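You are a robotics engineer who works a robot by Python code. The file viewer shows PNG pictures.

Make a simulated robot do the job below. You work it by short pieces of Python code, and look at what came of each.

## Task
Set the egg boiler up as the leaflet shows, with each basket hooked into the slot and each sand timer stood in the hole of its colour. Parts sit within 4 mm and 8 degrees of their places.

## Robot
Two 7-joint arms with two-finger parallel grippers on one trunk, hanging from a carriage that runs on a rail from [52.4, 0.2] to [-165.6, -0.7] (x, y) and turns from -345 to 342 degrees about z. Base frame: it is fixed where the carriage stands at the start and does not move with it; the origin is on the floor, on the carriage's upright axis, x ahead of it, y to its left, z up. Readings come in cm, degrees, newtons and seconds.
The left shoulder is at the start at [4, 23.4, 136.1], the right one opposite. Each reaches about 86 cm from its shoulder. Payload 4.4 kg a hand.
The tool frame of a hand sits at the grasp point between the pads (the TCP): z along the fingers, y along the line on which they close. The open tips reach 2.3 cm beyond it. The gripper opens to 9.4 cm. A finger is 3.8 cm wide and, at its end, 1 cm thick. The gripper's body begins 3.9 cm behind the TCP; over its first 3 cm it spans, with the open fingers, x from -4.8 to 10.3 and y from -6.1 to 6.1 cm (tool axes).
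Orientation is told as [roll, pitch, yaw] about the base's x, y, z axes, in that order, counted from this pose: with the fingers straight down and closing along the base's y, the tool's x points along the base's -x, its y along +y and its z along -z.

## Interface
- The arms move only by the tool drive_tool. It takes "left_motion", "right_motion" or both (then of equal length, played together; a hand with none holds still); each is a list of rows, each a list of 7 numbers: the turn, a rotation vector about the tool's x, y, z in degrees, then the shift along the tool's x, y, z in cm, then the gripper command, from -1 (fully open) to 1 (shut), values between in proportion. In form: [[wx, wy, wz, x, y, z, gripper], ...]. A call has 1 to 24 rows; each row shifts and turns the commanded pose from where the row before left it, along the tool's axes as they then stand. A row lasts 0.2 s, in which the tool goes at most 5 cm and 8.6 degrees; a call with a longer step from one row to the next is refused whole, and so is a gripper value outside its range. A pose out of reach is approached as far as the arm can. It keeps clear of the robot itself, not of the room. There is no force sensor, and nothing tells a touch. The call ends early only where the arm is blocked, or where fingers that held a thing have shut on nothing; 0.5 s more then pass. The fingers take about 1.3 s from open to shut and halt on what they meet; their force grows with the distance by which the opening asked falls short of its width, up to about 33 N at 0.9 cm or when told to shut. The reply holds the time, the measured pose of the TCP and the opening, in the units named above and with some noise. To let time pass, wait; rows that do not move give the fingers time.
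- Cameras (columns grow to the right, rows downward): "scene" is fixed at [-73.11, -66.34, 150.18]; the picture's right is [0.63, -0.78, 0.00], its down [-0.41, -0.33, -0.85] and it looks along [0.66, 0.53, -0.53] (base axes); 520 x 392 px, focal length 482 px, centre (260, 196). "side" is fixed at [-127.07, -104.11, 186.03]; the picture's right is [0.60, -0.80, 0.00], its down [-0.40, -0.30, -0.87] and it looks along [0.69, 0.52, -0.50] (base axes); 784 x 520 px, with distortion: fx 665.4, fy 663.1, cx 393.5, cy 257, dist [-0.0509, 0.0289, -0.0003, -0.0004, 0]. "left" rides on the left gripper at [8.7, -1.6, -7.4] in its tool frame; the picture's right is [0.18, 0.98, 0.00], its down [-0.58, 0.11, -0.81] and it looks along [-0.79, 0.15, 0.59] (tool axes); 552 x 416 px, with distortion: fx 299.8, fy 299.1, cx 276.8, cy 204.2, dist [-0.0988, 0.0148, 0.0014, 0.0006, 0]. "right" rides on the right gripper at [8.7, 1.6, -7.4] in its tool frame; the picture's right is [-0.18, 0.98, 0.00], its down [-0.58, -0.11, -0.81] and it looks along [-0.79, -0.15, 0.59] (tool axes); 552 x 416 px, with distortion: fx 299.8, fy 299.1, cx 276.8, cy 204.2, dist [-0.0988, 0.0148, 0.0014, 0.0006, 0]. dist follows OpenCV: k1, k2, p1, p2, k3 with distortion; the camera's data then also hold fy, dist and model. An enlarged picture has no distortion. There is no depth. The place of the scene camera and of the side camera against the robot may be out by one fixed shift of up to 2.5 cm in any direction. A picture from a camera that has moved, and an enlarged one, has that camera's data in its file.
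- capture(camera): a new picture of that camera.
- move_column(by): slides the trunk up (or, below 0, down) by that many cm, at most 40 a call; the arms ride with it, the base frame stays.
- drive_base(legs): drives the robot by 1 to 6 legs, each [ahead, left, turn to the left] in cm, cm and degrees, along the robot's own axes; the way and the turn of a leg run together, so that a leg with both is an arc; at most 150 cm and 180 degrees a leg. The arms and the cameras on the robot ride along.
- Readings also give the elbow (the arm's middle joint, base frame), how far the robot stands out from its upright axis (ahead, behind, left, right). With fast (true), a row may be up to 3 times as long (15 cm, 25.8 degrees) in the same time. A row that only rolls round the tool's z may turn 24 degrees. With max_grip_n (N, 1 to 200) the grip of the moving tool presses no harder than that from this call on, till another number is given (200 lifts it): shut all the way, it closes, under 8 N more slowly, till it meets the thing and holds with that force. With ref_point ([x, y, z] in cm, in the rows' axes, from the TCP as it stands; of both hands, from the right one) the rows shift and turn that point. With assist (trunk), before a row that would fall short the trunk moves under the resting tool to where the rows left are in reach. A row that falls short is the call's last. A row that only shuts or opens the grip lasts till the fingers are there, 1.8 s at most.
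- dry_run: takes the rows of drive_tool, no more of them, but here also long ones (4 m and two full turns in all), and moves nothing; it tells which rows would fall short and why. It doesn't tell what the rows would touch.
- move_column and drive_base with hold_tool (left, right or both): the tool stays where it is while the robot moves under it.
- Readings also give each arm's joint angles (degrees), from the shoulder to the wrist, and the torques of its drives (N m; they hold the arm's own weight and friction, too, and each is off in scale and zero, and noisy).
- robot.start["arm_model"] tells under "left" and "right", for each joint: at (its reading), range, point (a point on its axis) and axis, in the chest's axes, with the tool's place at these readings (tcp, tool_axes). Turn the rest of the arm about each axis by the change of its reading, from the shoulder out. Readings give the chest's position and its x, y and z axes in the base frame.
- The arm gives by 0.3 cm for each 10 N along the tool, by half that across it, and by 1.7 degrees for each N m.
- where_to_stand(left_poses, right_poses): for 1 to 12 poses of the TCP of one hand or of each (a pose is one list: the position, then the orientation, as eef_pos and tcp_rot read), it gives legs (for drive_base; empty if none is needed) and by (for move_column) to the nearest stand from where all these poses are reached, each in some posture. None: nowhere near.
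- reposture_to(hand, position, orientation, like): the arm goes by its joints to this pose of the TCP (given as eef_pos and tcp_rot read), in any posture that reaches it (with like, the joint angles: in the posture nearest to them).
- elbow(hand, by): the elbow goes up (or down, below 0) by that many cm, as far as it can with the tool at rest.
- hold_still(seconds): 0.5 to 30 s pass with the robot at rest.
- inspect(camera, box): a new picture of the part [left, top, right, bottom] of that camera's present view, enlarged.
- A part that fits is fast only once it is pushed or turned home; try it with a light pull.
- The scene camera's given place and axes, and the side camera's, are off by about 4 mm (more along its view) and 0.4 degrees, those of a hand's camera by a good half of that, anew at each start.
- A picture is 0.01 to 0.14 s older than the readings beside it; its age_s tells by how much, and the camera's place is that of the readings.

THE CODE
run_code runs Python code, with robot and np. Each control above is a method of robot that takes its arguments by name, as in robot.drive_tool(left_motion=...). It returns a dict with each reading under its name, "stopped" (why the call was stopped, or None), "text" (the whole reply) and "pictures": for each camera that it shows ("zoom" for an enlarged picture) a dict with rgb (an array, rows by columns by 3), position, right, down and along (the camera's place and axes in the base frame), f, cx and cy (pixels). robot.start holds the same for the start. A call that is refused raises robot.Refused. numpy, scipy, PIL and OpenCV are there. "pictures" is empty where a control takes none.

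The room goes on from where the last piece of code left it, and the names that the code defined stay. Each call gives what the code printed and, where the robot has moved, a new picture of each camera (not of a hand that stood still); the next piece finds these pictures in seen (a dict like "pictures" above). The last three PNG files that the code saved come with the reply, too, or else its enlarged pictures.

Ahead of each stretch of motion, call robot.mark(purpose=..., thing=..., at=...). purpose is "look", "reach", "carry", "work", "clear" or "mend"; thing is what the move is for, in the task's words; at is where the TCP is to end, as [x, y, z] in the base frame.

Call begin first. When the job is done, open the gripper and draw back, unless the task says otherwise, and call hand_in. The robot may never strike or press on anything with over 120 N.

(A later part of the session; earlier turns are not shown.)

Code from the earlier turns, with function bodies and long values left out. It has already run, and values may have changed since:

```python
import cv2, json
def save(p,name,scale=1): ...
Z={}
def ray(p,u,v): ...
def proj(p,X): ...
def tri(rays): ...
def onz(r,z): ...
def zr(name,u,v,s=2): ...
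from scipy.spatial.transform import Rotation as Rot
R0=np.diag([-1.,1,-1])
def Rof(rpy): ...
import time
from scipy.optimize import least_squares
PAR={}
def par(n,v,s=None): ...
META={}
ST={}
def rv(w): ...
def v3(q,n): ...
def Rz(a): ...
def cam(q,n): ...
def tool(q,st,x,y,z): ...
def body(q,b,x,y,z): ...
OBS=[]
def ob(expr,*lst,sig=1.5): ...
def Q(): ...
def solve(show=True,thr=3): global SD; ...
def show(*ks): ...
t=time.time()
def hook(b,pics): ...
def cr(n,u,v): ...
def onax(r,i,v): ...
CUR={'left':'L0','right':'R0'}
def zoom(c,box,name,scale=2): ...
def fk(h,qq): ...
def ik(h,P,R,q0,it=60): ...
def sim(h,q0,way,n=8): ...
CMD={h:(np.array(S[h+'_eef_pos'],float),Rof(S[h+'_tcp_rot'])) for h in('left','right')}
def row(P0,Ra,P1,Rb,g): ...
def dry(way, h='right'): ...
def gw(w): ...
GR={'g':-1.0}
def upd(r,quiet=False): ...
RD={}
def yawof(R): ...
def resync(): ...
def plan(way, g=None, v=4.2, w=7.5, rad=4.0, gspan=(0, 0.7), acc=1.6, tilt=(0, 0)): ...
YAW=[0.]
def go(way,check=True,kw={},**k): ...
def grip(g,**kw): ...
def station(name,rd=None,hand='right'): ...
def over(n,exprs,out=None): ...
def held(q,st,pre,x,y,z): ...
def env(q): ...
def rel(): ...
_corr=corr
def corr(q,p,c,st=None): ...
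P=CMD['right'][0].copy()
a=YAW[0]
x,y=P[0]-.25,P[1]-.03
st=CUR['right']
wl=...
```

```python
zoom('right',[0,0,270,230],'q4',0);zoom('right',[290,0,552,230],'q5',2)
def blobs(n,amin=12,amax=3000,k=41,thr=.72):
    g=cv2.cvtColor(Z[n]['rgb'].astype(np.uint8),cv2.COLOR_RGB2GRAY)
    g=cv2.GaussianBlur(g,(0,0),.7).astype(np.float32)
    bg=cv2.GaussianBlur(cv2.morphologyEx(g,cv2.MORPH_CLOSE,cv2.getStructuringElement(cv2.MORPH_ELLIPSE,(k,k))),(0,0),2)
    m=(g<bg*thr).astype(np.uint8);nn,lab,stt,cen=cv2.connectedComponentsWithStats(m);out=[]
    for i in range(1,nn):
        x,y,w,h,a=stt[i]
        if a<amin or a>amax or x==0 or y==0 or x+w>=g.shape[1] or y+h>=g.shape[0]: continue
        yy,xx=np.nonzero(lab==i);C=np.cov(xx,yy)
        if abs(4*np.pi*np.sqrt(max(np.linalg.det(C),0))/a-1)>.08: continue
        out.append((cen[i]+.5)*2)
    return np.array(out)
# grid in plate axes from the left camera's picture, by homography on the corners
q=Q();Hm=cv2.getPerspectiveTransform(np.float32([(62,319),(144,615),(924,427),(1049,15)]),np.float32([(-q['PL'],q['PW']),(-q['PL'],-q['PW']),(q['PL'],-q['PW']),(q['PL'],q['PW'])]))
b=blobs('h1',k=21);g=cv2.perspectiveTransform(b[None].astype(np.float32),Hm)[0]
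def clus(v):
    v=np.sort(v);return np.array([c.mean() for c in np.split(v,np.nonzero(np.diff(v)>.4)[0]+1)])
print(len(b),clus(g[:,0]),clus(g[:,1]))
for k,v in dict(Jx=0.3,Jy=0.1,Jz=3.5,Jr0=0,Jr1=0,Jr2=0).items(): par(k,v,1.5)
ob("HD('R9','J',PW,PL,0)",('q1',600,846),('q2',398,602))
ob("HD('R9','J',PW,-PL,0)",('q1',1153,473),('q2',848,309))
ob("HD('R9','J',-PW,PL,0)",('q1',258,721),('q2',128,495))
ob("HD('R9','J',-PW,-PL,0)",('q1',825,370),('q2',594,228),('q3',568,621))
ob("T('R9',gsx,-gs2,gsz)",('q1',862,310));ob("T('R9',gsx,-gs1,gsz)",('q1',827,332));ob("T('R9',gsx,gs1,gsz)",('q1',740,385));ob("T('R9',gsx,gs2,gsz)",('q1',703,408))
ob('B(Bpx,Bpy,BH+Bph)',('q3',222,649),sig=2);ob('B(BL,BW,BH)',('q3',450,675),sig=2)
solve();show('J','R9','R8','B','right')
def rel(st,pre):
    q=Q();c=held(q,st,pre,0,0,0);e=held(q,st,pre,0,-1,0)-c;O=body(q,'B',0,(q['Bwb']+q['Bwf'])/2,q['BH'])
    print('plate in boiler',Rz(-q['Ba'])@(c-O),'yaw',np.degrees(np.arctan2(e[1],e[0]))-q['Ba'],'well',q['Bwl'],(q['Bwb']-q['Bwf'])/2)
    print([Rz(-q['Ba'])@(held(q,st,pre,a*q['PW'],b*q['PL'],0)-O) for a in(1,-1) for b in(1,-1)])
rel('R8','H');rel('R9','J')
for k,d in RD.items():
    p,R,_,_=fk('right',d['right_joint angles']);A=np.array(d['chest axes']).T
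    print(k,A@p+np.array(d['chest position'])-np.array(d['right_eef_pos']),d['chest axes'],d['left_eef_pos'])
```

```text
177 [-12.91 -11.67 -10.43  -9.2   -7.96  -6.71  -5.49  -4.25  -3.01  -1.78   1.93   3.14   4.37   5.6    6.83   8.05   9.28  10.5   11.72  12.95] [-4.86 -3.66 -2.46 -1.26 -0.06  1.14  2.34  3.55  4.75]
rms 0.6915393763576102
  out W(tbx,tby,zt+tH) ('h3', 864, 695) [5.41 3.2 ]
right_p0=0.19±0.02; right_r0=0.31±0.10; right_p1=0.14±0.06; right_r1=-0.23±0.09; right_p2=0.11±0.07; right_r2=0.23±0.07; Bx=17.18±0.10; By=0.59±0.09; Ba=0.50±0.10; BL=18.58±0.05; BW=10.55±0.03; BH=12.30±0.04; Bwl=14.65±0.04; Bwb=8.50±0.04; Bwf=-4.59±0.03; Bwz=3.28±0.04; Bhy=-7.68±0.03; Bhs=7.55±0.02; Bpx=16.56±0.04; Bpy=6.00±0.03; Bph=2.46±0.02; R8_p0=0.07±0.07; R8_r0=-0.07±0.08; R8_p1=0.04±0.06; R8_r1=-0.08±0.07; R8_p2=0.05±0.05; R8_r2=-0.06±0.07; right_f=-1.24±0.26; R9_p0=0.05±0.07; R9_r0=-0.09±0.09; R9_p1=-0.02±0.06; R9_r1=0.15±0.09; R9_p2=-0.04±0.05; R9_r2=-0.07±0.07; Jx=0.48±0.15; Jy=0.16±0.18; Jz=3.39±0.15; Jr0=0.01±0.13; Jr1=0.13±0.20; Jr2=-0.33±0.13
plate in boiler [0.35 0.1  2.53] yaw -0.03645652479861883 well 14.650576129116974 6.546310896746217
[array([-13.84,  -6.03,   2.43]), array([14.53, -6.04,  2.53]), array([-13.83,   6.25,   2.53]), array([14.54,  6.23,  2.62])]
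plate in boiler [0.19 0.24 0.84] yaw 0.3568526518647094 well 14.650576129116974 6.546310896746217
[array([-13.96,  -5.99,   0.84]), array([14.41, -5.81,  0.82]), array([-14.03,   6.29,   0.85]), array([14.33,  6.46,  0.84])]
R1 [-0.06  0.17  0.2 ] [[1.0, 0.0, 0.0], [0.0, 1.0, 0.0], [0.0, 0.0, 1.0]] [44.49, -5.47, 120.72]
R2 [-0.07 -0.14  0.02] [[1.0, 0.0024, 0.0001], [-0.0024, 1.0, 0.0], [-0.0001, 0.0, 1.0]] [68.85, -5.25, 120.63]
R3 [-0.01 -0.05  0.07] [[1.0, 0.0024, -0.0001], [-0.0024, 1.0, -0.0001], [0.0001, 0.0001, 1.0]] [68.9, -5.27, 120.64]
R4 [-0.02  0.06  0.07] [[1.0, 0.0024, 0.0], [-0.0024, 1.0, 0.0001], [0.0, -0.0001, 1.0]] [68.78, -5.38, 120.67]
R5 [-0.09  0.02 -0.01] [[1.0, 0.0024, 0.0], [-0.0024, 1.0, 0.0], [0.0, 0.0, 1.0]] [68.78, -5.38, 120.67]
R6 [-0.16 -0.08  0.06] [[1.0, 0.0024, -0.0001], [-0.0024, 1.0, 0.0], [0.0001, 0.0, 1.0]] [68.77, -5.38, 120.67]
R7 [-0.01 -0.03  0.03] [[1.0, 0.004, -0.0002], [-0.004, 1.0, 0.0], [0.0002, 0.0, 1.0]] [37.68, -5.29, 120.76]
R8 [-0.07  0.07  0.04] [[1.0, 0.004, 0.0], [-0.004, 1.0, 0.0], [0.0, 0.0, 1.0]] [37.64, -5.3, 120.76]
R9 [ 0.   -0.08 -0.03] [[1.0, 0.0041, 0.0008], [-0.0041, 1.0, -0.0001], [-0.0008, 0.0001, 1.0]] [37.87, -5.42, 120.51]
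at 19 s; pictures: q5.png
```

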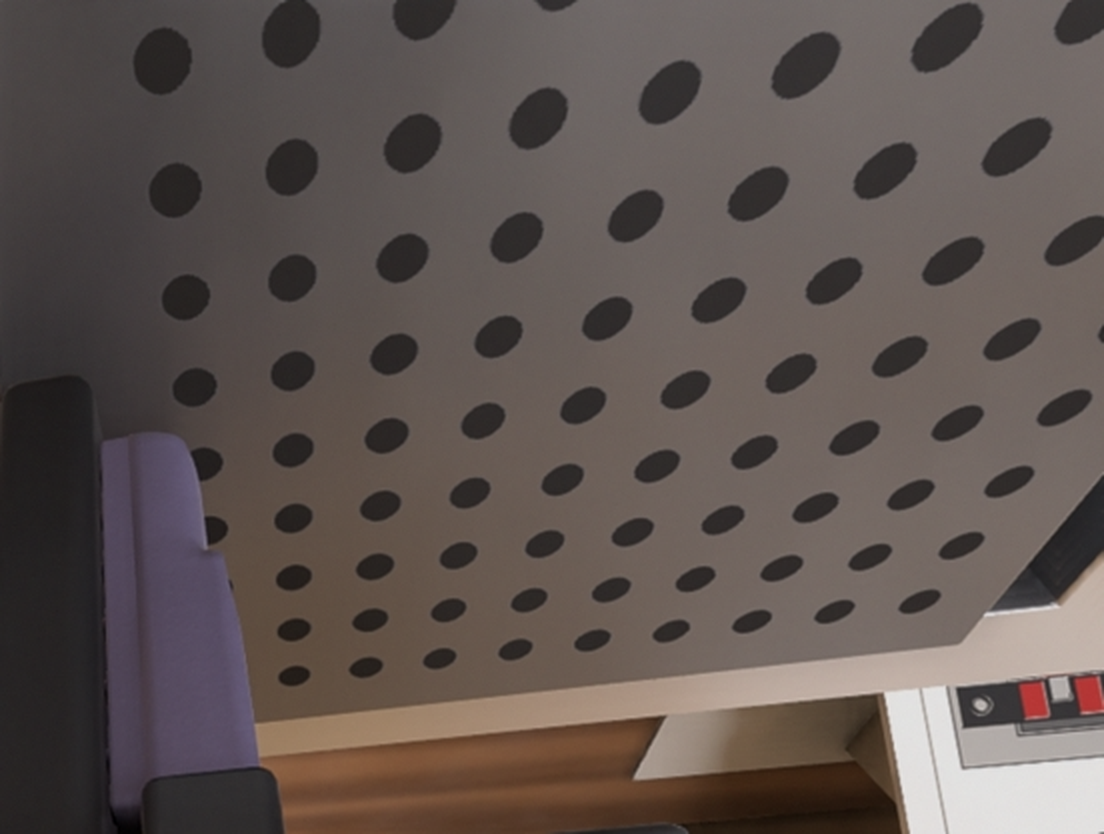

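```python
BOBS=[]  # (name, fn(q)->Nx3, picture, Nx2, sig)
for k,v in dict(Gx=0,Gy=0,Gp=1.233,Gq=1.2).items(): par(k,v,.2)
for c in('scene','side','left','right'): par(c+'_cx',0,.3);par(c+'_cy',0,.3)
def corr(q,p,c,st=None):
    o=_corr(q,p,c,st);k=1+q[c+'_f']/100;o['f']=p['f']*k
    o['cx']=p['cx']+p['f']*q[c+'_cx']/100;o['cy']=p['cy']+p['f']*q[c+'_cy']/100
    if 'fy' in p:o['fy']=p['fy']*k
    return o
IJ=np.array([(i-10.5,j-4) for i in list(range(10))+list(range(12,22)) for j in range(9)])
def gridpts(q,where,ij):
    x=q['Gx']+q['Gp']*ij[:,0];y=q['Gy']+q['Gq']*ij[:,1]
    if where=='P': O=body(q,'P',0,0,q['PH']);ex=body(q,'P',1,0,q['PH'])-O;ey=body(q,'P',0,1,q['PH'])-O
    else: O=held(q,*where,0,0,0);ex=held(q,*where,0,1,0)-O;ey=held(q,*where,1,0,0)-O
    return O+np.outer(x,ex)+np.outer(y,ey)
def addgrid(n,where,k,sig=1.5,thr=.72):
    b=blobs(n,k=k,thr=thr,amin=6);q=Q();pr=proj(cam(q,n),gridpts(q,where,IJ))
    D=np.linalg.norm(b[:,None]-pr[None],axis=2);o=np.sort(D,1);ok=o[:,0]<.45*o[:,1];i=D.argmin(1)[ok];b=b[ok]
    Hh,m=cv2.findHomography(IJ[i],b,cv2.RANSAC,1.5);m=m[:,0]>0
    ij=IJ[i][m];b=b[m];print(n,len(b),'mean off',(b-pr[i][m]).mean(0),'homog rms',np.sqrt(((cv2.perspectiveTransform(ij[None],Hh)[0]-b)**2).mean()).round(2))
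    BOBS.append((n,lambda q,ij=ij,where=where:gridpts(q,where,ij),n,b,sig))
def solve(thr=3,free=None):
    names=[k for k in PAR if free is None or any(k.startswith(a) for a in free)];base=Q()
    pics={o[2] for o in OBS}|{o[2] for o in BOBS}
    def res(x):
        q=dict(base);q.update(zip(names,x));e=env(q);cs={n:cam(q,n) for n in pics};r=[];cache={}
        for ex,code,n,u,v,sg in OBS:
            if ex not in cache: cache[ex]=eval(code,e)
            c=cs[n];X=cache[ex]-c['position'];w=X@c['along']
            r+= [((X@c['right']/w*c['f']+c['cx'])*2-u)/sg,((X@c['down']/w*c['f']+c['cy'])*2-v)/sg]
        rb=[((proj(cs[n],fn(q))*2-b)/sg).ravel() for _,fn,n,b,sg in BOBS]
        return np.concatenate([r]+rb+[[(q[k]-PAR[k][1])/PAR[k][2] for k in names if PAR[k][2]]])
    s=least_squares(res,[PAR[k][0] for k in names],loss='soft_l1',f_scale=2.5,x_scale='jac',max_nfev=20,ftol=1e-5)
    for k,x in zip(names,s.x): PAR[k][0]=x
    SD.update(zip(names,np.sqrt(np.diag(np.linalg.pinv(s.jac.T@s.jac)))))
    r=s.fun[:2*len(OBS)].reshape(-1,2);i=2*len(OBS);t=''
    for nm,_,_,b,sg in BOBS: t+=' %s %.2f'%(nm,sg*np.sqrt((s.fun[i:i+b.size]**2).mean()));i+=b.size
    print('cost %.1f rms %.2f'%(s.cost,np.sqrt((r**2).mean())),t)
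    for o,e in zip(OBS,r):
        if np.abs(e).max()>thr: print('  out',o[0],o[2:5],e*o[5])
addgrid('h1','P',21);addgrid('p1','P',31);addgrid('s2','P',15,thr=.78);addgrid('c2','P',15,thr=.8)
addgrid('p5',('R8','H'),35);addgrid('p4',('R8','H'),15,thr=.78)
addgrid('q4',('R9','J'),51);addgrid('q5',('R9','J'),51);addgrid('q1',('R9','J'),15,thr=.78);addgrid('q2',('R9','J'),15,thr=.82)
ob("HD('R9','J',-PW,PL,0)",('q5',963,644));ob('B(-Bwl,Bwb,BH)',('q5',1059,607),sig=2)
t=time.time();solve();print(time.time()-t)
show('R0','R3','R8','R9','L0','L8');show('zt','B','P','G');show('scene','side','left','right','g');show('H','J');rel('R8','H');rel('R9','J')
```

```text
Traceback (most recent call last):
  File "code29", line 41, in <module>
    addgrid('h1','P',21);addgrid('p1','P',31);addgrid('s2','P',15,thr=.78);addgrid('c2','P',15,thr=.8)
    ~~~~~~~^^^^^^^^^^^^^
  File "code29", line 19, in addgrid
    Hh,m=cv2.findHomography(IJ[i],b,cv2.RANSAC,1.5);m=m[:,0]>0
         ~~~~~~~~~~~~~~~~~~^^^^^^^^^^^^^^^^^^^^^^^^
cv2.error: OpenCV(4.12.0) /io/opencv/modules/calib3d/src/fundam.cpp:390: error: (-28:Unknown error code -28) The input arrays should have at least 4 corresponding point sets to calculate Homography in function 'findHomography'
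at 19 s; pictures: none, as the robot has not moved
```

```python
def addgrid(n,where,k,sig=1.5,thr=.72):
    b=blobs(n,k=k,thr=thr,amin=6);q=Q();pr=proj(cam(q,n),gridpts(q,where,IJ))*2
    D=np.linalg.norm(b[:,None]-pr[None],axis=2);o=np.sort(D,1);ok=o[:,0]<.45*o[:,1];i=D.argmin(1)[ok];b=b[ok]
    Hh,m=cv2.findHomography(IJ[i],b,cv2.RANSAC,1.5);m=m[:,0]>0
    ij=IJ[i][m];b=b[m];print(n,len(b),'mean off',(b-pr[i][m]).mean(0),'homog rms',np.sqrt(((cv2.perspectiveTransform(ij[None],Hh)[0]-b)**2).mean()).round(2))
    BOBS.append((n,lambda q,ij=ij,where=where:gridpts(q,where,ij),n,b,sig))
addgrid('h1','P',21);addgrid('p1','P',31);addgrid('s2','P',15,thr=.78);addgrid('c2','P',15,thr=.8)
addgrid('p5',('R8','H'),35);addgrid('p4',('R8','H'),15,thr=.78)
addgrid('q4',('R9','J'),51);addgrid('q5',('R9','J'),51);addgrid('q1',('R9','J'),15,thr=.78);addgrid('q2',('R9','J'),15,thr=.82)
ob("HD('R9','J',-PW,PL,0)",('q5',963,644));ob('B(-Bwl,Bwb,BH)',('q5',1059,607),sig=2)
t=time.time();solve();print(time.time()-t)
show('R0','R3','R8','R9','L0','L8');show('zt','B','P','G');show('scene','side','left','right','g');show('H','J');rel('R8','H');rel('R9','J')
```

```text
h1 176 mean off [0.08 1.17] homog rms 0.17
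p1 129 mean off [0.14 2.5 ] homog rms 0.15
s2 76 mean off [-1.03 -2.34] homog rms 0.26
c2 59 mean off [-0.87 -2.09] homog rms 0.22
p5 145 mean off [2.68 5.47] homog rms 0.21
p4 158 mean off [ 2.65 -0.91] homog rms 0.24
q4 76 mean off [4.95 9.57] homog rms 0.19
q5 68 mean off [ 1.76 22.8 ] homog rms 0.17
q1 154 mean off [ 1.33 -2.42] homog rms 0.22
q2 147 mean off [ 1.25 -2.01] homog rms 0.27
cost 307.6 rms 1.06  h1 0.20 p1 0.19 s2 0.44 c2 0.38 p5 0.28 p4 0.29 q4 0.22 q5 0.22 q1 0.27 q2 0.32
  out W(trx,try_,zt+tH/2) ('s2', 1376, 823) [-1.   -6.03]
  out T('R0',gsx,-gs2,gsz) ('fr', 141, 568) [5.69 2.88]
  out T('R0',gsx,-gs1,gsz) ('fr', 284, 556) [5.18 4.55]
  out T('R0',gsx,gs2,gsz) ('fr', 870, 514) [-1.14  4.54]
  out T('R8',gsx,-gs2,gsz) ('p4', 874, 273) [5.17 2.9 ]
  out T('R8',gsx,-gs1,gsz) ('p4', 839, 293) [5.67 2.99]
  out T('R9',gsx,-gs2,gsz) ('q1', 862, 310) [4.17 4.89]
  out T('R9',gsx,-gs1,gsz) ('q1', 827, 332) [3.58 4.75]
  out T('R9',gsx,gs1,gsz) ('q1', 740, 385) [2.65 5.74]
  out T('R9',gsx,gs2,gsz) ('q1', 703, 408) [2.48 5.57]
5.020665168762207
L0_p0=-0.06±0.06; L0_r0=-0.05±0.06; L0_p1=0.07±0.05; L0_r1=-0.06±0.07; L0_p2=0.10±0.05; L0_r2=-0.04±0.07; R0_p0=0.03±0.07; R0_r0=0.05±0.07; R0_p1=-0.19±0.09; R0_r1=-0.28±0.11; R0_p2=0.08±0.06; R0_r2=0.01±0.07; R3_p0=-0.11±0.07; R3_r0=-0.08±0.06; R3_p1=0.00±0.06; R3_r1=0.05±0.07; R3_p2=0.09±0.05; R3_r2=-0.05±0.06; R8_p0=0.04±0.07; R8_r0=-0.14±0.08; R8_p1=-0.04±0.06; R8_r1=0.01±0.06; R8_p2=-0.01±0.05; R8_r2=0.01±0.05; L8_p0=-0.08±0.08; L8_r0=0.03±0.07; L8_p1=0.03±0.07; L8_r1=0.06±0.08; L8_p2=-0.08±0.08; L8_r2=0.01±0.08; R9_p0=0.26±0.08; R9_r0=-0.02±0.07; R9_p1=0.09±0.06; R9_r1=-0.13±0.06; R9_p2=-0.27±0.06; R9_r2=0.02±0.05
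zt=76.52±0.11; Bx=16.59±0.08; By=0.22±0.07; Ba=0.54±0.09; BL=18.60±0.05; BW=10.52±0.03; BH=12.36±0.05; Bwl=14.69±0.04; Bwb=8.50±0.03; Bwf=-4.57±0.03; Bwz=3.34±0.05; Bhy=-7.65±0.03; Bhs=7.56±0.02; Bpx=16.59±0.04; Bpy=5.99±0.03; Bph=2.44±0.02; Px=53.16±0.08; Py=12.14±0.07; Pa=117.12±0.09; PL=14.20±0.04; PW=6.14±0.02; PH=1.15±0.05; Ph=8.33±0.08; Phw=1.70±0.04; Phy=-0.10±0.07; Gx=-0.03±0.01; Gy=-0.02±0.01; Gp=1.23±0.00; Gq=1.20±0.00
scene_p0=0.03±0.28; scene_r0=0.06±0.13; scene_p1=-0.19±0.29; scene_r1=-0.25±0.12; scene_p2=-0.44±0.48; scene_r2=0.02±0.05; side_p0=0.02±0.28; side_r0=0.31±0.15; side_p1=0.36±0.29; side_r1=0.01±0.15; side_p2=0.12±0.51; side_r2=0.06±0.05; left_p0=-0.11±0.02; left_r0=0.15±0.12; left_p1=-0.12±0.06; left_r1=0.02±0.10; left_p2=0.32±0.07; left_r2=0.07±0.08; right_p0=0.14±0.02; right_r0=0.13±0.12; right_p1=0.04±0.06; right_r1=0.02±0.08; right_p2=-0.12±0.07; right_r2=-0.02±0.06; gsx=2.59±0.04; gsz=-4.86±0.08; gs1=2.20±0.01; gs2=4.02±0.02; gfx=1.89±0.03; gfy=4.83±0.02; gfz=2.30±0.07; scene_f=0.02±0.26; side_f=-0.40±0.32; left_f=-0.64±0.21; right_f=-0.40±0.18; scene_cx=0.09±0.18; scene_cy=0.38±0.23; side_cx=0.26±0.23; side_cy=-0.03±0.26; left_cx=0.20±0.14; left_cy=-0.26±0.18; right_cx=0.11±0.08; right_cy=-0.18±0.19
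Hx=0.14±0.05; Hy=0.22±0.02; Hz=5.80±0.08; Hr0=0.12±0.06; Hr1=-0.11±0.09; Hr2=-0.21±0.09; Jx=0.43±0.05; Jy=0.24±0.02; Jz=3.23±0.08; Jr0=-0.09±0.06; Jr1=0.32±0.08; Jr2=-0.14±0.08
plate in boiler [0.8  0.35 2.27] yaw -0.025805816711219953 well 14.687889681123462 6.534174729965998
[array([-13.41,  -5.79,   2.2 ]), array([15. , -5.8,  2.3]), array([-13.4 ,   6.5 ,   2.23]), array([15.01,  6.49,  2.34])]
plate in boiler [0.93 0.75 0.42] yaw 0.2136433846688871 well 14.687889681123462 6.534174729965998
[array([-13.25,  -5.45,   0.39]), array([15.16, -5.34,  0.45]), array([-13.3 ,   6.84,   0.38]), array([15.11,  6.95,  0.44])]
at 19 s; pictures: none, as the robot has not moved
```

```python
par('Bf',.4,2)
for i,o in enumerate(OBS):
    if o[0].startswith('B(') and o[0].endswith(',0)'):
        ex=o[0][:-2]+'Bf)';OBS[i]=(ex,compile(ex,'e','eval'))+o[2:]
solve()
show('R0','R3','R8','R9','L0','L8');show('zt','B','P','G');show('scene','side','left','right','g');show('H','J');rel('R8','H');rel('R9','J')
```

```text
cost 246.8 rms 0.96  h1 0.19 p1 0.19 s2 0.40 c2 0.32 p5 0.27 p4 0.30 q4 0.23 q5 0.22 q1 0.26 q2 0.31
  out T('R0',gsx,-gs2,gsz) ('fr', 141, 568) [6.33 3.48]
  out T('R0',gsx,-gs1,gsz) ('fr', 284, 556) [5.61 4.85]
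  out T('R8',gsx,-gs2,gsz) ('p4', 874, 273) [4.84 2.21]
  out T('R8',gsx,-gs1,gsz) ('p4', 839, 293) [5.4  2.41]
  out T('R9',gsx,gs1,gsz) ('q1', 740, 385) [2.75 5.29]
  out T('R9',gsx,gs2,gsz) ('q1', 703, 408) [2.63 5.26]
L0_p0=0.00±0.06; L0_r0=-0.05±0.06; L0_p1=0.11±0.05; L0_r1=-0.04±0.07; L0_p2=0.05±0.05; L0_r2=-0.06±0.07; R0_p0=0.05±0.07; R0_r0=-0.00±0.06; R0_p1=-0.07±0.07; R0_r1=-0.22±0.10; R0_p2=0.02±0.05; R0_r2=-0.03±0.07; R3_p0=-0.04±0.06; R3_r0=-0.13±0.07; R3_p1=0.02±0.06; R3_r1=0.04±0.07; R3_p2=-0.00±0.05; R3_r2=-0.06±0.06; R8_p0=-0.01±0.06; R8_r0=-0.14±0.08; R8_p1=-0.06±0.06; R8_r1=0.08±0.06; R8_p2=0.07±0.05; R8_r2=-0.00±0.05; L8_p0=-0.06±0.07; L8_r0=0.04±0.07; L8_p1=0.06±0.07; L8_r1=0.05±0.07; L8_p2=-0.06±0.08; L8_r2=0.02±0.08; R9_p0=0.06±0.06; R9_r0=0.02±0.07; R9_p1=-0.04±0.05; R9_r1=-0.05±0.05; R9_p2=-0.08±0.05; R9_r2=0.04±0.05
zt=76.10±0.11; Bx=16.27±0.07; By=0.02±0.06; Ba=0.33±0.09; BL=18.48±0.04; BW=10.47±0.03; BH=13.04±0.07; Bwl=14.56±0.04; Bwb=8.49±0.03; Bwf=-4.53±0.03; Bwz=4.06±0.08; Bhy=-7.60±0.02; Bhs=7.51±0.02; Bpx=16.53±0.04; Bpy=6.00±0.02; Bph=2.41±0.02; Px=53.23±0.08; Py=12.17±0.07; Pa=117.01±0.09; PL=14.17±0.03; PW=6.12±0.02; PH=1.49±0.05; Ph=8.67±0.08; Phw=1.70±0.04; Phy=-0.09±0.07; Gx=-0.03±0.01; Gy=-0.02±0.01; Gp=1.23±0.00; Gq=1.20±0.00; Bf=0.89±0.08
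scene_p0=0.09±0.28; scene_r0=0.25±0.13; scene_p1=-0.19±0.29; scene_r1=-0.11±0.12; scene_p2=-0.08±0.47; scene_r2=0.16±0.05; side_p0=-0.06±0.29; side_r0=0.20±0.15; side_p1=0.32±0.29; side_r1=0.11±0.15; side_p2=-0.20±0.50; side_r2=0.20±0.05; left_p0=-0.11±0.02; left_r0=0.16±0.12; left_p1=-0.09±0.06; left_r1=0.01±0.10; left_p2=0.33±0.06; left_r2=0.12±0.08; right_p0=0.15±0.02; right_r0=0.03±0.12; right_p1=0.06±0.06; right_r1=0.02±0.08; right_p2=-0.09±0.07; right_r2=0.10±0.06; gsx=2.57±0.04; gsz=-4.85±0.07; gs1=2.20±0.01; gs2=4.02±0.02; gfx=1.88±0.03; gfy=4.82±0.02; gfz=2.30±0.07; scene_f=-0.03±0.26; side_f=-0.10±0.31; left_f=-0.34±0.20; right_f=-0.44±0.18; scene_cx=0.23±0.18; scene_cy=-0.11±0.22; side_cx=0.29±0.24; side_cy=0.03±0.26; left_cx=0.14±0.14; left_cy=-0.00±0.17; right_cx=0.19±0.08; right_cy=0.12±0.19
Hx=0.14±0.05; Hy=0.24±0.02; Hz=5.79±0.08; Hr0=0.04±0.06; Hr1=-0.13±0.09; Hr2=-0.11±0.08; Jx=0.42±0.04; Jy=0.25±0.02; Jz=3.22±0.08; Jr0=-0.19±0.06; Jr1=0.32±0.07; Jr2=-0.05±0.08
plate in boiler [1.04 0.53 2.1 ] yaw 0.08184218529442683 well 14.563363340778704 6.5091855507178344
[array([-13.12,  -5.62,   2.06]), array([15.23, -5.58,  2.09]), array([-13.14,   6.63,   2.1 ]), array([15.21,  6.67,  2.13])]
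plate in boiler [1.04 0.82 0.34] yaw 0.3651489963668617 well 14.563363340778704 6.5091855507178344
[array([-13.1 ,  -5.39,   0.35]), array([15.25, -5.21,  0.33]), array([-13.18,   6.85,   0.35]), array([15.17,  7.03,  0.33])]
at 19 s; pictures: none, as the robot has not moved
```

```python
q=Q()
def intool(n,u,v,ax,val):
    q=Q();st=META[n][1];o,d=cr(n,u,v);O=tool(q,st,0,0,0);A=np.stack([tool(q,st,*e)-O for e in np.eye(3)],1)
    return onax((A.T@(o-O),A.T@d),ax,val)
print('tips p5',intool('p5',458,294,2,2.3),intool('p5',522,281,2,2.3))
print('tips p1',intool('p1',282,415,2,2.3),intool('p1',615,360,2,2.3),intool('p1',354,572,2,2.3))
print('tips fr',intool('fr',258,225,2,2.3),intool('fr',773,142,2,2.3),intool('fr',338,345,2,2.3))
print('handle base',intool('p5',492,187,2,5.8),'top',intool('p5',491,421,2,-1.4))
print('screws',[intool('p5',*uv,0,2.57) for uv in [(163,635),(293,625),(654,598),(825,586)]])
print('screws L',[intool('fl',*uv,0,2.57) for uv in [(224,535),(422,547),(834,575),(981,584)]])
print('body',[intool('p5',*uv,0,2.57) for uv in [(139,578),(872,512),(81,724),(944,681)]])
zoom('right',[180,70,360,270],'q6');over('q6',["T('R9',1.85,0,2.3)","T('R9',1.85,0,-2)","HD('R9','J',1.8,0,0)","HD('R9','J',1.8,0,-5)"])
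zoom('side',[372,186,424,242],'q7');over('q7',[f"T('R9',gsx,{y},gsz)" for y in('-gs2','-gs1','gs1','gs2')]+["T('R9',1.88,.6,2.3)","HD('R9','J',1.8,.6,0)","HD('R9','J',-1.8,.6,0)"])
```

```text
tips p5 [ 1.54 -0.49  2.3 ] [1.61 0.87 2.3 ]
tips p1 [ 1.7  -2.61  2.3 ] [1.73 2.56 2.3 ] [-2.16 -2.65  2.3 ]
tips fr [ 1.97 -4.84  2.3 ] [1.96 4.85 2.3 ] [-1.79 -4.83  2.3 ]
handle base [1.84 0.24 5.8 ] top [ 1.66  0.3  -1.4 ]
screws [array([ 2.57, -3.63, -5.06]), array([ 2.57, -1.88, -5.06]), array([ 2.57,  2.38, -5.05]), array([ 2.57,  4.13, -5.05])]
screws L [array([ 2.57, -4.02, -4.85]), array([ 2.57, -2.2 , -4.84]), array([ 2.57,  2.2 , -4.85]), array([ 2.57,  4.02, -4.85])]
body [array([ 2.57, -4.32, -4.23]), array([ 2.57,  4.88, -4.23]), array([ 2.57, -4.29, -6.07]), array([ 2.57,  4.85, -6.05])]
q6 T('R9',1.85,0,2.3) 523.3 173.7
q6 T('R9',1.85,0,-2) 508.0 525.6
q6 HD('R9','J',1.8,0,0) 541.7 80.4
q6 HD('R9','J',1.8,0,-5) 528.2 470.5
q7 T('R9',gsx,-gs2,gsz) 1013.5 449.4
q7 T('R9',gsx,-gs1,gsz) 950.1 488.7
q7 T('R9',gsx,gs1,gsz) 793.3 585.7
q7 T('R9',gsx,gs2,gsz) 727.0 626.7
q7 T('R9',1.88,.6,2.3) 814.4 926.8
q7 HD('R9','J',1.8,.6,0) 822.4 986.9
q7 HD('R9','J',-1.8,.6,0) 647.2 927.6
at 19 s; pictures: q6.png, q7.png
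```

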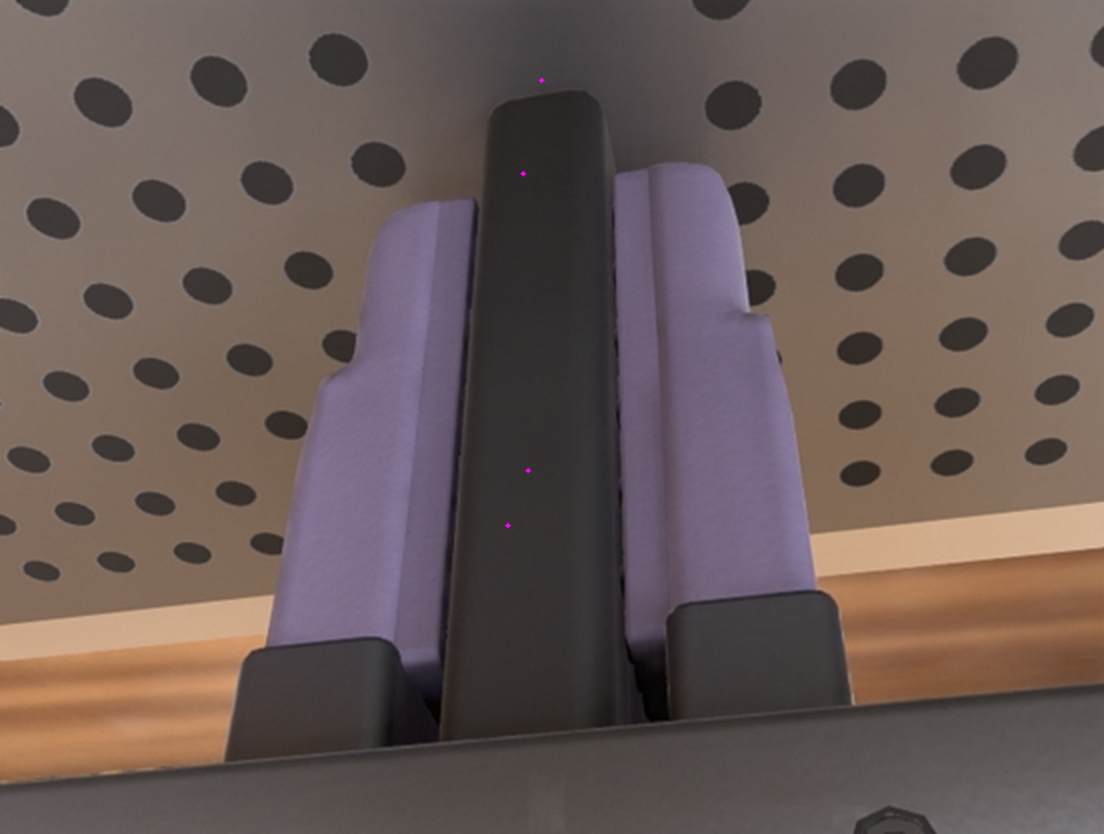

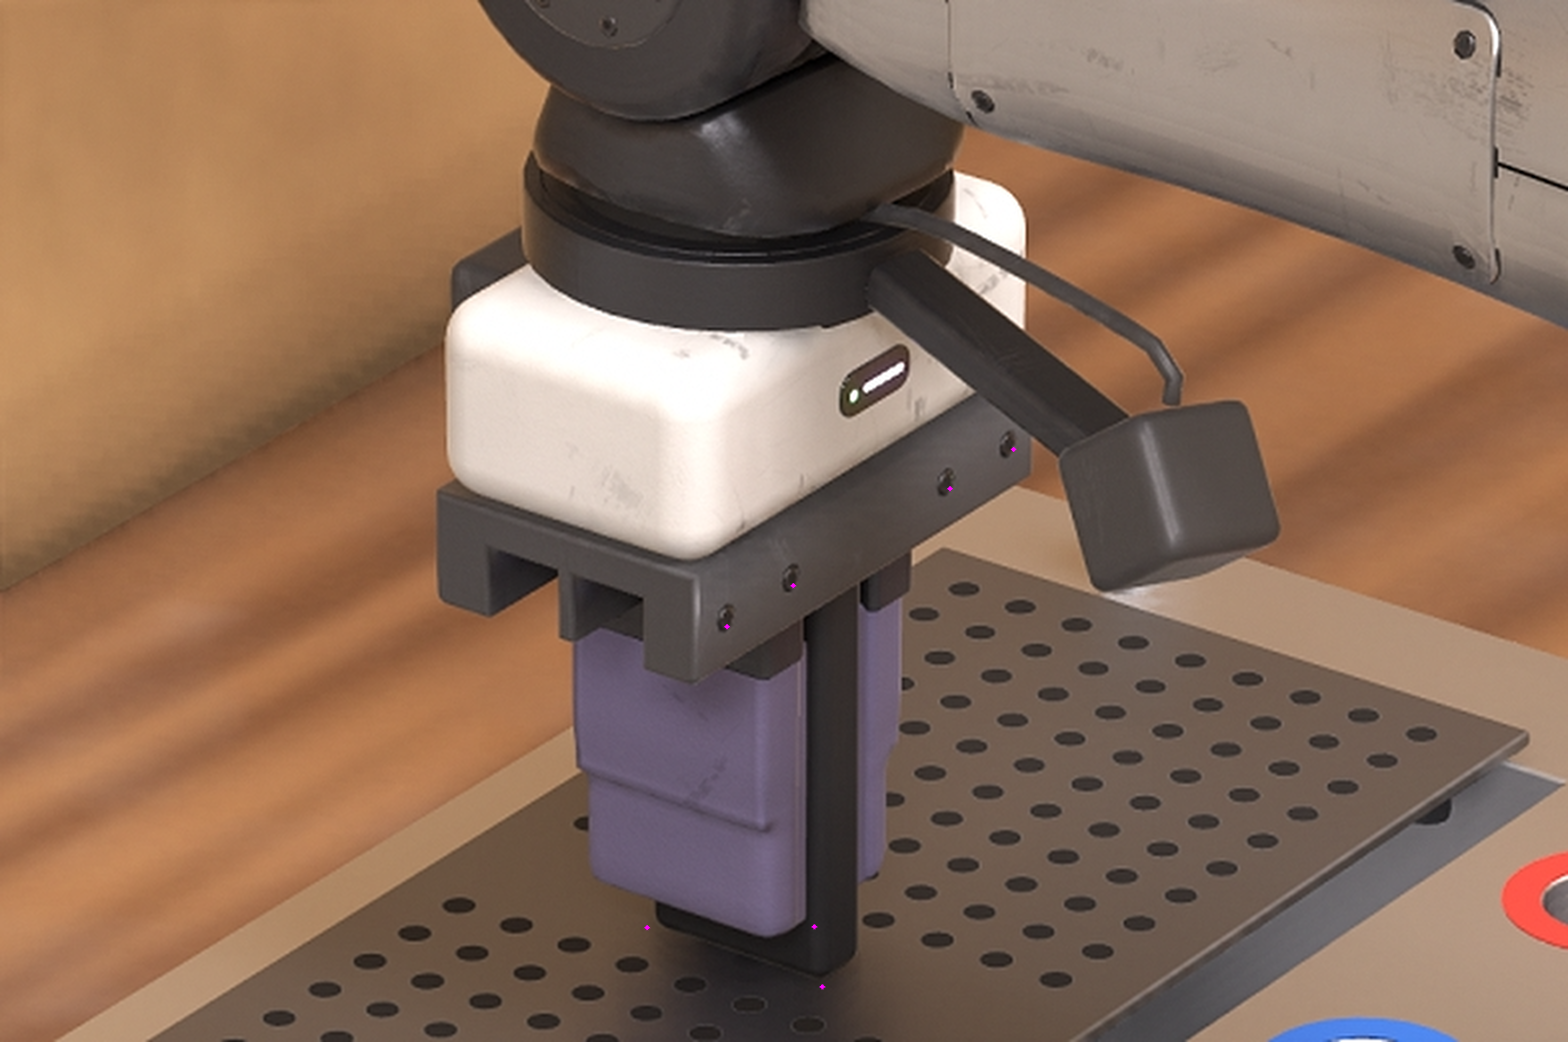

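```python
np.set_printoptions(precision=3)
for n in ['fr','h3','p1','p5','p6','q3','q5','q6','fl','p7']:
    p=Z[n];P,R=ST[META[n][1]]
    print(n,R.T@(p['position']-P),R.T@p['right'],R.T@p['along'])
p=seen['right'];P,R=ST['R9'];print(R.T@(p['position']-P))
np.set_printoptions(precision=2)
```

```text
fr [ 8.917  1.513 -7.313] [-0.184  0.983 -0.002] [-0.793 -0.148  0.591]
h3 [ 8.917  1.513 -7.313] [-0.184  0.983 -0.002] [-0.793 -0.148  0.591]
p1 [ 8.776  1.493 -7.422] [-0.183  0.983 -0.001] [-0.795 -0.147  0.588]
p5 [ 8.605  1.712 -7.443] [-0.182  0.983  0.001] [-0.793 -0.148  0.591]
p6 [ 8.605  1.712 -7.443] [-0.182  0.983  0.001] [-0.793 -0.148  0.591]
q3 [ 8.743  1.699 -7.509] [-0.184  0.983 -0.001] [-0.792 -0.148  0.592]
q5 [ 8.743  1.699 -7.509] [-0.184  0.983 -0.001] [-0.792 -0.148  0.592]
q6 [ 8.743  1.699 -7.509] [-0.184  0.983 -0.001] [-0.792 -0.148  0.592]
fl [ 8.75 -1.56 -7.34] [ 0.185  0.983 -0.   ] [-0.791  0.149  0.593]
p7 [ 8.629 -1.632 -7.463] [0.182 0.983 0.001] [-0.793  0.146  0.591]
[ 8.743  1.699 -7.509]
at 19 s; pictures: none, as the robot has not moved
```

```python
def ortho(A):
    U,_,V=np.linalg.svd(A);return U@V
def nomA(s):
    r=np.array([-.1834*s,.983,0]);a=np.array([-.793,-.148*s,.591]);return ortho(np.stack([r,np.cross(a,r),a],1))
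NOM={'right':(np.array([8.72,1.62,-7.42]),nomA(1)),'left':(np.array([8.72,-1.62,-7.42]),nomA(-1))}
def pose_from(p,h='right'):
    A=ortho(np.stack([p['right'],p['down'],p['along']],1));R=A@NOM[h][1].T
    return p['position']-R@NOM[h][0],R
def now(h='right'): return pose_from(robot.capture(camera=h)['pictures'][h],h)
SP,SR=.04,.04
def station(name=None,hand='right'):
    name=name or CUR[hand];ST[name]=now(hand)
    for i in range(3): par(f'{name}_p{i}',0,SP); par(f'{name}_r{i}',0,SR)
    return name
for s_,n,h in (('R0','fr','right'),('R3','p1','right'),('R8','p5','right'),('R9','q3','right'),('L0','fl','left'),('L8','p7','left')):
    ST[s_]=pose_from(Z[n],h)
    for i in range(3): par(f'{s_}_p{i}',0,SP); par(f'{s_}_r{i}',0,SR)
    print(s_,ST[s_][0],Rot.from_matrix(ST[s_][1]@R0.T).as_euler('xyz',degrees=True))
ob("T('R9',gsx,-gs2,gsz)",('q7',1008,444));ob("T('R9',gsx,-gs1,gsz)",('q7',946,482));ob("T('R9',gsx,gs1,gsz)",('q7',791,578));ob("T('R9',gsx,gs2,gsz)",('q7',726,618))
solve()
show('R0','R3','R8','R9','L0','L8');show('zt','B','P','G');show('scene','side','left','right','g');show('H','J');rel('R8','H');rel('R9','J')
```

```text
R0 [ 30.43 -42.57 106.15] [-0.02 -0.04  0.06]
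R3 [53.48 12.08 91.47] [ 0.13 -0.11 27.04]
R8 [17.45  2.83 96.97] [-0.16 -0.16 90.36]
R9 [17.38  3.24 92.87] [-0.02 -0.24 90.57]
L0 [ 44.52  -5.48 110.69] [-0.01  0.15  0.12]
L8 [ 37.73  -5.33 120.8 ] [0.04 0.02 0.22]
cost 156.4 rms 0.70  h1 0.18 p1 0.20 s2 0.34 c2 0.28 p5 0.22 p4 0.25 q4 0.21 q5 0.20 q1 0.23 q2 0.29
L0_p0=0.05±0.03; L0_r0=-0.01±0.04; L0_p1=-0.03±0.03; L0_r1=-0.04±0.04; L0_p2=0.02±0.03; L0_r2=-0.01±0.04; R0_p0=0.03±0.04; R0_r0=0.02±0.04; R0_p1=0.01±0.04; R0_r1=-0.04±0.04; R0_p2=0.07±0.03; R0_r2=0.00±0.04; R3_p0=-0.03±0.04; R3_r0=-0.03±0.04; R3_p1=0.02±0.03; R3_r1=0.00±0.04; R3_p2=-0.02±0.03; R3_r2=-0.00±0.03; R8_p0=-0.00±0.03; R8_r0=-0.01±0.04; R8_p1=-0.01±0.03; R8_r1=0.06±0.04; R8_p2=0.03±0.03; R8_r2=-0.03±0.03; L8_p0=-0.05±0.04; L8_r0=0.01±0.04; L8_p1=0.01±0.03; L8_r1=0.04±0.04; L8_p2=-0.04±0.04; L8_r2=-0.00±0.04; R9_p0=0.00±0.03; R9_r0=-0.01±0.04; R9_p1=-0.01±0.03; R9_r1=-0.07±0.04; R9_p2=-0.07±0.03; R9_r2=0.01±0.03
zt=76.00±0.10; Bx=16.35±0.04; By=0.03±0.04; Ba=0.24±0.07; BL=18.47±0.03; BW=10.46±0.02; BH=13.03±0.06; Bwl=14.55±0.03; Bwb=8.47±0.03; Bwf=-4.53±0.03; Bwz=4.04±0.07; Bhy=-7.60±0.02; Bhs=7.50±0.02; Bpx=16.52±0.03; Bpy=5.99±0.02; Bph=2.41±0.02; Px=53.31±0.05; Py=12.10±0.04; Pa=116.95±0.06; PL=14.15±0.02; PW=6.12±0.01; PH=1.47±0.05; Ph=8.67±0.08; Phw=1.70±0.04; Phy=-0.05±0.07; Gx=-0.03±0.01; Gy=-0.02±0.01; Gp=1.23±0.00; Gq=1.20±0.00; Bf=0.88±0.07
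scene_p0=0.15±0.28; scene_r0=0.26±0.12; scene_p1=-0.17±0.29; scene_r1=-0.10±0.11; scene_p2=-0.19±0.46; scene_r2=0.19±0.04; side_p0=-0.15±0.28; side_r0=0.18±0.15; side_p1=0.30±0.29; side_r1=0.04±0.14; side_p2=0.02±0.49; side_r2=0.22±0.04; left_p0=0.01±0.01; left_r0=0.15±0.10; left_p1=-0.18±0.06; left_r1=-0.14±0.08; left_p2=0.39±0.06; left_r2=0.14±0.06; right_p0=0.02±0.01; right_r0=-0.15±0.10; right_p1=-0.09±0.06; right_r1=-0.05±0.06; right_p2=-0.06±0.06; right_r2=0.18±0.04; gsx=2.66±0.03; gsz=-4.88±0.08; gs1=2.16±0.01; gs2=3.94±0.01; gfx=1.86±0.03; gfy=4.78±0.02; gfz=2.25±0.07; scene_f=-0.14±0.24; side_f=-0.28±0.29; left_f=-0.17±0.18; right_f=-0.18±0.14; scene_cx=0.09±0.17; scene_cy=-0.16±0.21; side_cx=-0.00±0.22; side_cy=0.04±0.25; left_cx=0.08±0.13; left_cy=-0.00±0.16; right_cx=0.07±0.08; right_cy=0.13±0.17
Hx=0.26±0.04; Hy=0.03±0.01; Hz=5.91±0.08; Hr0=0.00±0.05; Hr1=-0.09±0.07; Hr2=0.05±0.06; Jx=0.42±0.04; Jy=0.04±0.01; Jz=3.41±0.08; Jr0=-0.11±0.04; Jr1=0.21±0.06; Jr2=0.01±0.06
plate in boiler [1.09 0.56 2.06] yaw 0.03342420287895631 well 14.554885139582876 6.501533091181952
[array([-13.06,  -5.56,   2.01]), array([15.25, -5.55,  2.06]), array([-13.07,   6.68,   2.06]), array([15.24,  6.69,  2.11])]
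plate in boiler [1.01 0.81 0.35] yaw 0.3284281379833311 well 14.554885139582876 6.501533091181952
[array([-13.1 ,  -5.39,   0.35]), array([15.2 , -5.23,  0.34]), array([-13.17,   6.85,   0.36]), array([15.13,  7.02,  0.34])]
at 19 s; pictures: none, as the robot has not moved
```

```python
def resync():
    CMD['right']=now();a=yawof(CMD['right'][1]);YAW[0]=a+360*round((YAW[0]-a)/360)
def go(way,check=True,kw={},**k):
    rows,end,g1,ya=plan(way,**k)
    assert len(rows)<=24,len(rows)
    if check:
        t=robot.dry_run(right_motion=rows)['text']
        if t!='every row is in reach': raise RuntimeError(t)
    r=robot.drive_tool(right_motion=rows,**kw);upd(r,True)
    CMD['right']=end;GR['g']=g1;YAW[0]=ya;P,R=now()
    print(CUR['right'],'t',r['time'],'rows',len(rows),'at',P,Rot.from_matrix(R@R0.T).as_euler('xyz',degrees=True),'err',P-end[0],'w',r['right_width'],'| q',r['right_joint angles'],'elbow',r['right_elbow'],'chest z',r['chest position'][2],'tq',r['right_joint torques'])
    if r['stopped']: print(r['text']);resync();raise RuntimeError(r['stopped'])
    return r
def grip(g,**kw):
    r=robot.drive_tool(right_motion=[[0,0,0,0,0,0,g]],**kw);GR['g']=g;upd(r,True);P,R=now()
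    print(CUR['right'],'grip t',r['time'],'w',r['right_width'],'at',P,'err',P-CMD['right'][0],r['stopped'],'tq',r['right_joint torques']);return r
resync();P=CMD['right'][0].copy();a=YAW[0]-.33
x,y=P[0]-1.01,P[1]-.81
robot.mark(purpose='mend',thing='perforated plate',at=[x,y,84.9])
go([(P[0]-.1,P[1]-.1,P[2]+.3,YAW[0]),(x,y,P[2]+.3,a)],v=.8,rad=.3)
st=station()
zoom('right',[0,0,552,260],'q8');over('q8',[f"HD('{st}','J',-PW,PL,0)",f"HD('{st}','J',-PW,-PL,0)",'B(Bpx,Bpy,BH+Bph)','B(BL,BW,BH)','B(-Bwl,Bwb,BH)'])
rel(st,'J')
```

```text
R10 t 19.9 rows 4 at [16.3   2.51 93.02] [-0.07 -0.23 90.48] err [-0.06  0.09 -0.15] w 1.18 | q [24.4, 14.8, -86.5, 102.4, 25.2, -89.0, -4.5] elbow [12.77, -29.99, 112.68] chest z 146.15 tq [8.4, -4.71, 3.66, 6.67, 0.21, 0.03, -0.03]
q8 HD('R10','J',-PW,PL,0) 1043.5 371.2
q8 HD('R10','J',-PW,-PL,0) 226.0 462.5
q8 B(Bpx,Bpy,BH+Bph) 96.4 481.1
q8 B(BL,BW,BH) 176.4 487.7
q8 B(-Bwl,Bwb,BH) 1038.6 363.3
plate in boiler [-0.06  0.1   0.57] yaw 0.2300536297585209 well 14.554885139582876 6.501533091181952
[array([-14.19,  -6.08,   0.57]), array([14.12, -5.96,  0.55]), array([-14.24,   6.17,   0.58]), array([14.07,  6.28,  0.56])]
at 20 s; pictures: scene, right, side, q8.png
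```

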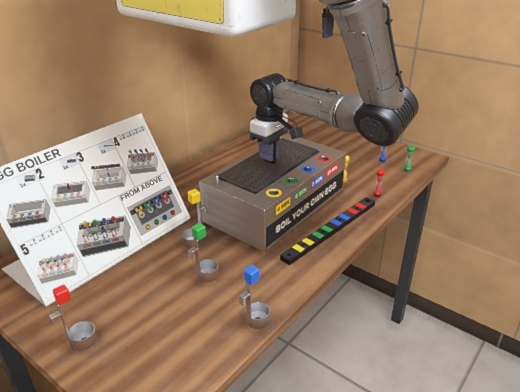

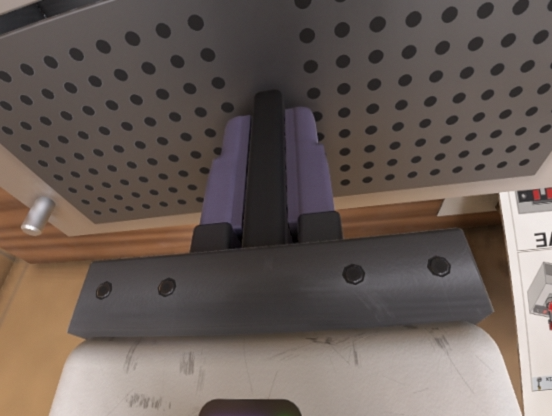

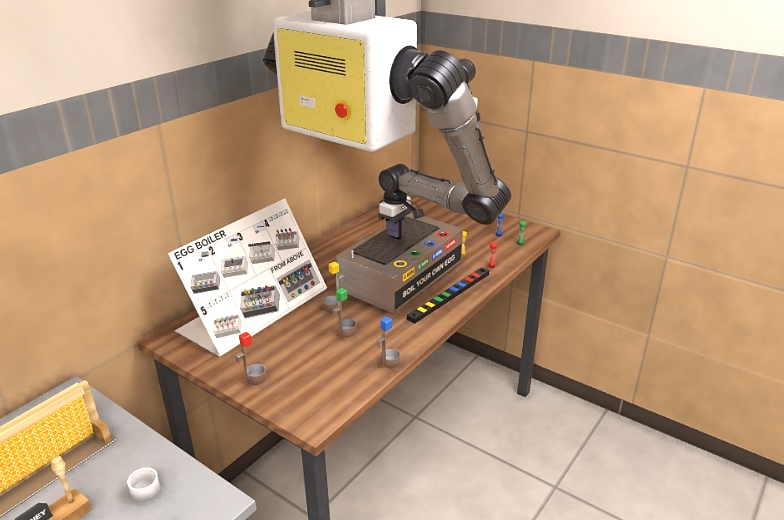

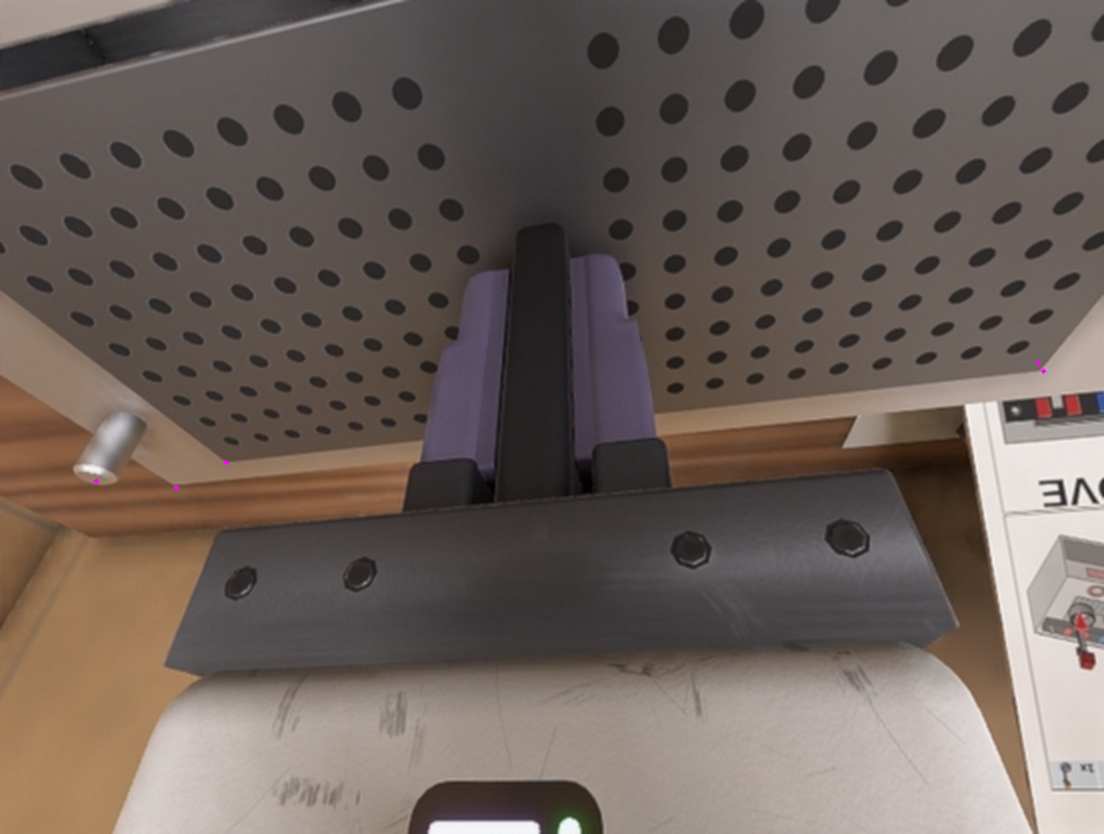

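```python
P=CMD['right'][0].copy();a=YAW[0]-.2;x,y=P[0]+.04,P[1]-.12
robot.mark(purpose='carry',thing='perforated plate',at=[x,y,84.9])
go([(x,y,P[2]-1.5,a)],v=.8)
e=now()[0]-CMD['right'][0]
if e[2]<.15:
    go([(x,y,85.0,a)],v=1.5)
st=station();rel(st,'J')
zoom('right',[0,0,552,260],'q9');over('q9',[f"HD('{st}','J',-PW,PL,0)",f"HD('{st}','J',-PW,-PL,0)"])
```

```text
R11 t 21.0 rows 4 at [16.35  2.46 91.51] [-0.13 -0.28 90.07] err [-0.06  0.15 -0.16] w 1.18 | q [23.9, 14.7, -86.6, 99.8, 24.7, -86.6, -4.9] elbow [12.49, -29.55, 112.4] chest z 146.15 tq [8.49, -4.19, 3.96, 6.82, 0.2, 0.16, -0.08]
R12 t 22.7 rows 7 at [16.24  2.41 84.87] [-0.03 -0.16 90.  ] err [-0.16  0.1  -0.13] w 1.18 | q [21.5, 12.2, -87.7, 86.7, 22.6, -76.3, -7.8] elbow [11.21, -28.27, 111.42] chest z 146.15 tq [8.17, -5.31, 2.99, 6.68, 0.05, 0.23, -0.04]
plate in boiler [-0.13 -0.   -7.58] yaw -0.2520738433053344 well 14.554885139582876 6.501533091181952
[array([-14.31,  -6.06,  -7.56]), array([14.  , -6.19, -7.6 ]), array([-14.26,   6.18,  -7.57]), array([14.05,  6.05, -7.61])]
q9 HD('R12','J',-PW,PL,0) 1043.5 371.1
q9 HD('R12','J',-PW,-PL,0) 226.1 462.5
at 23 s; pictures: scene, right, side, q9.png
```

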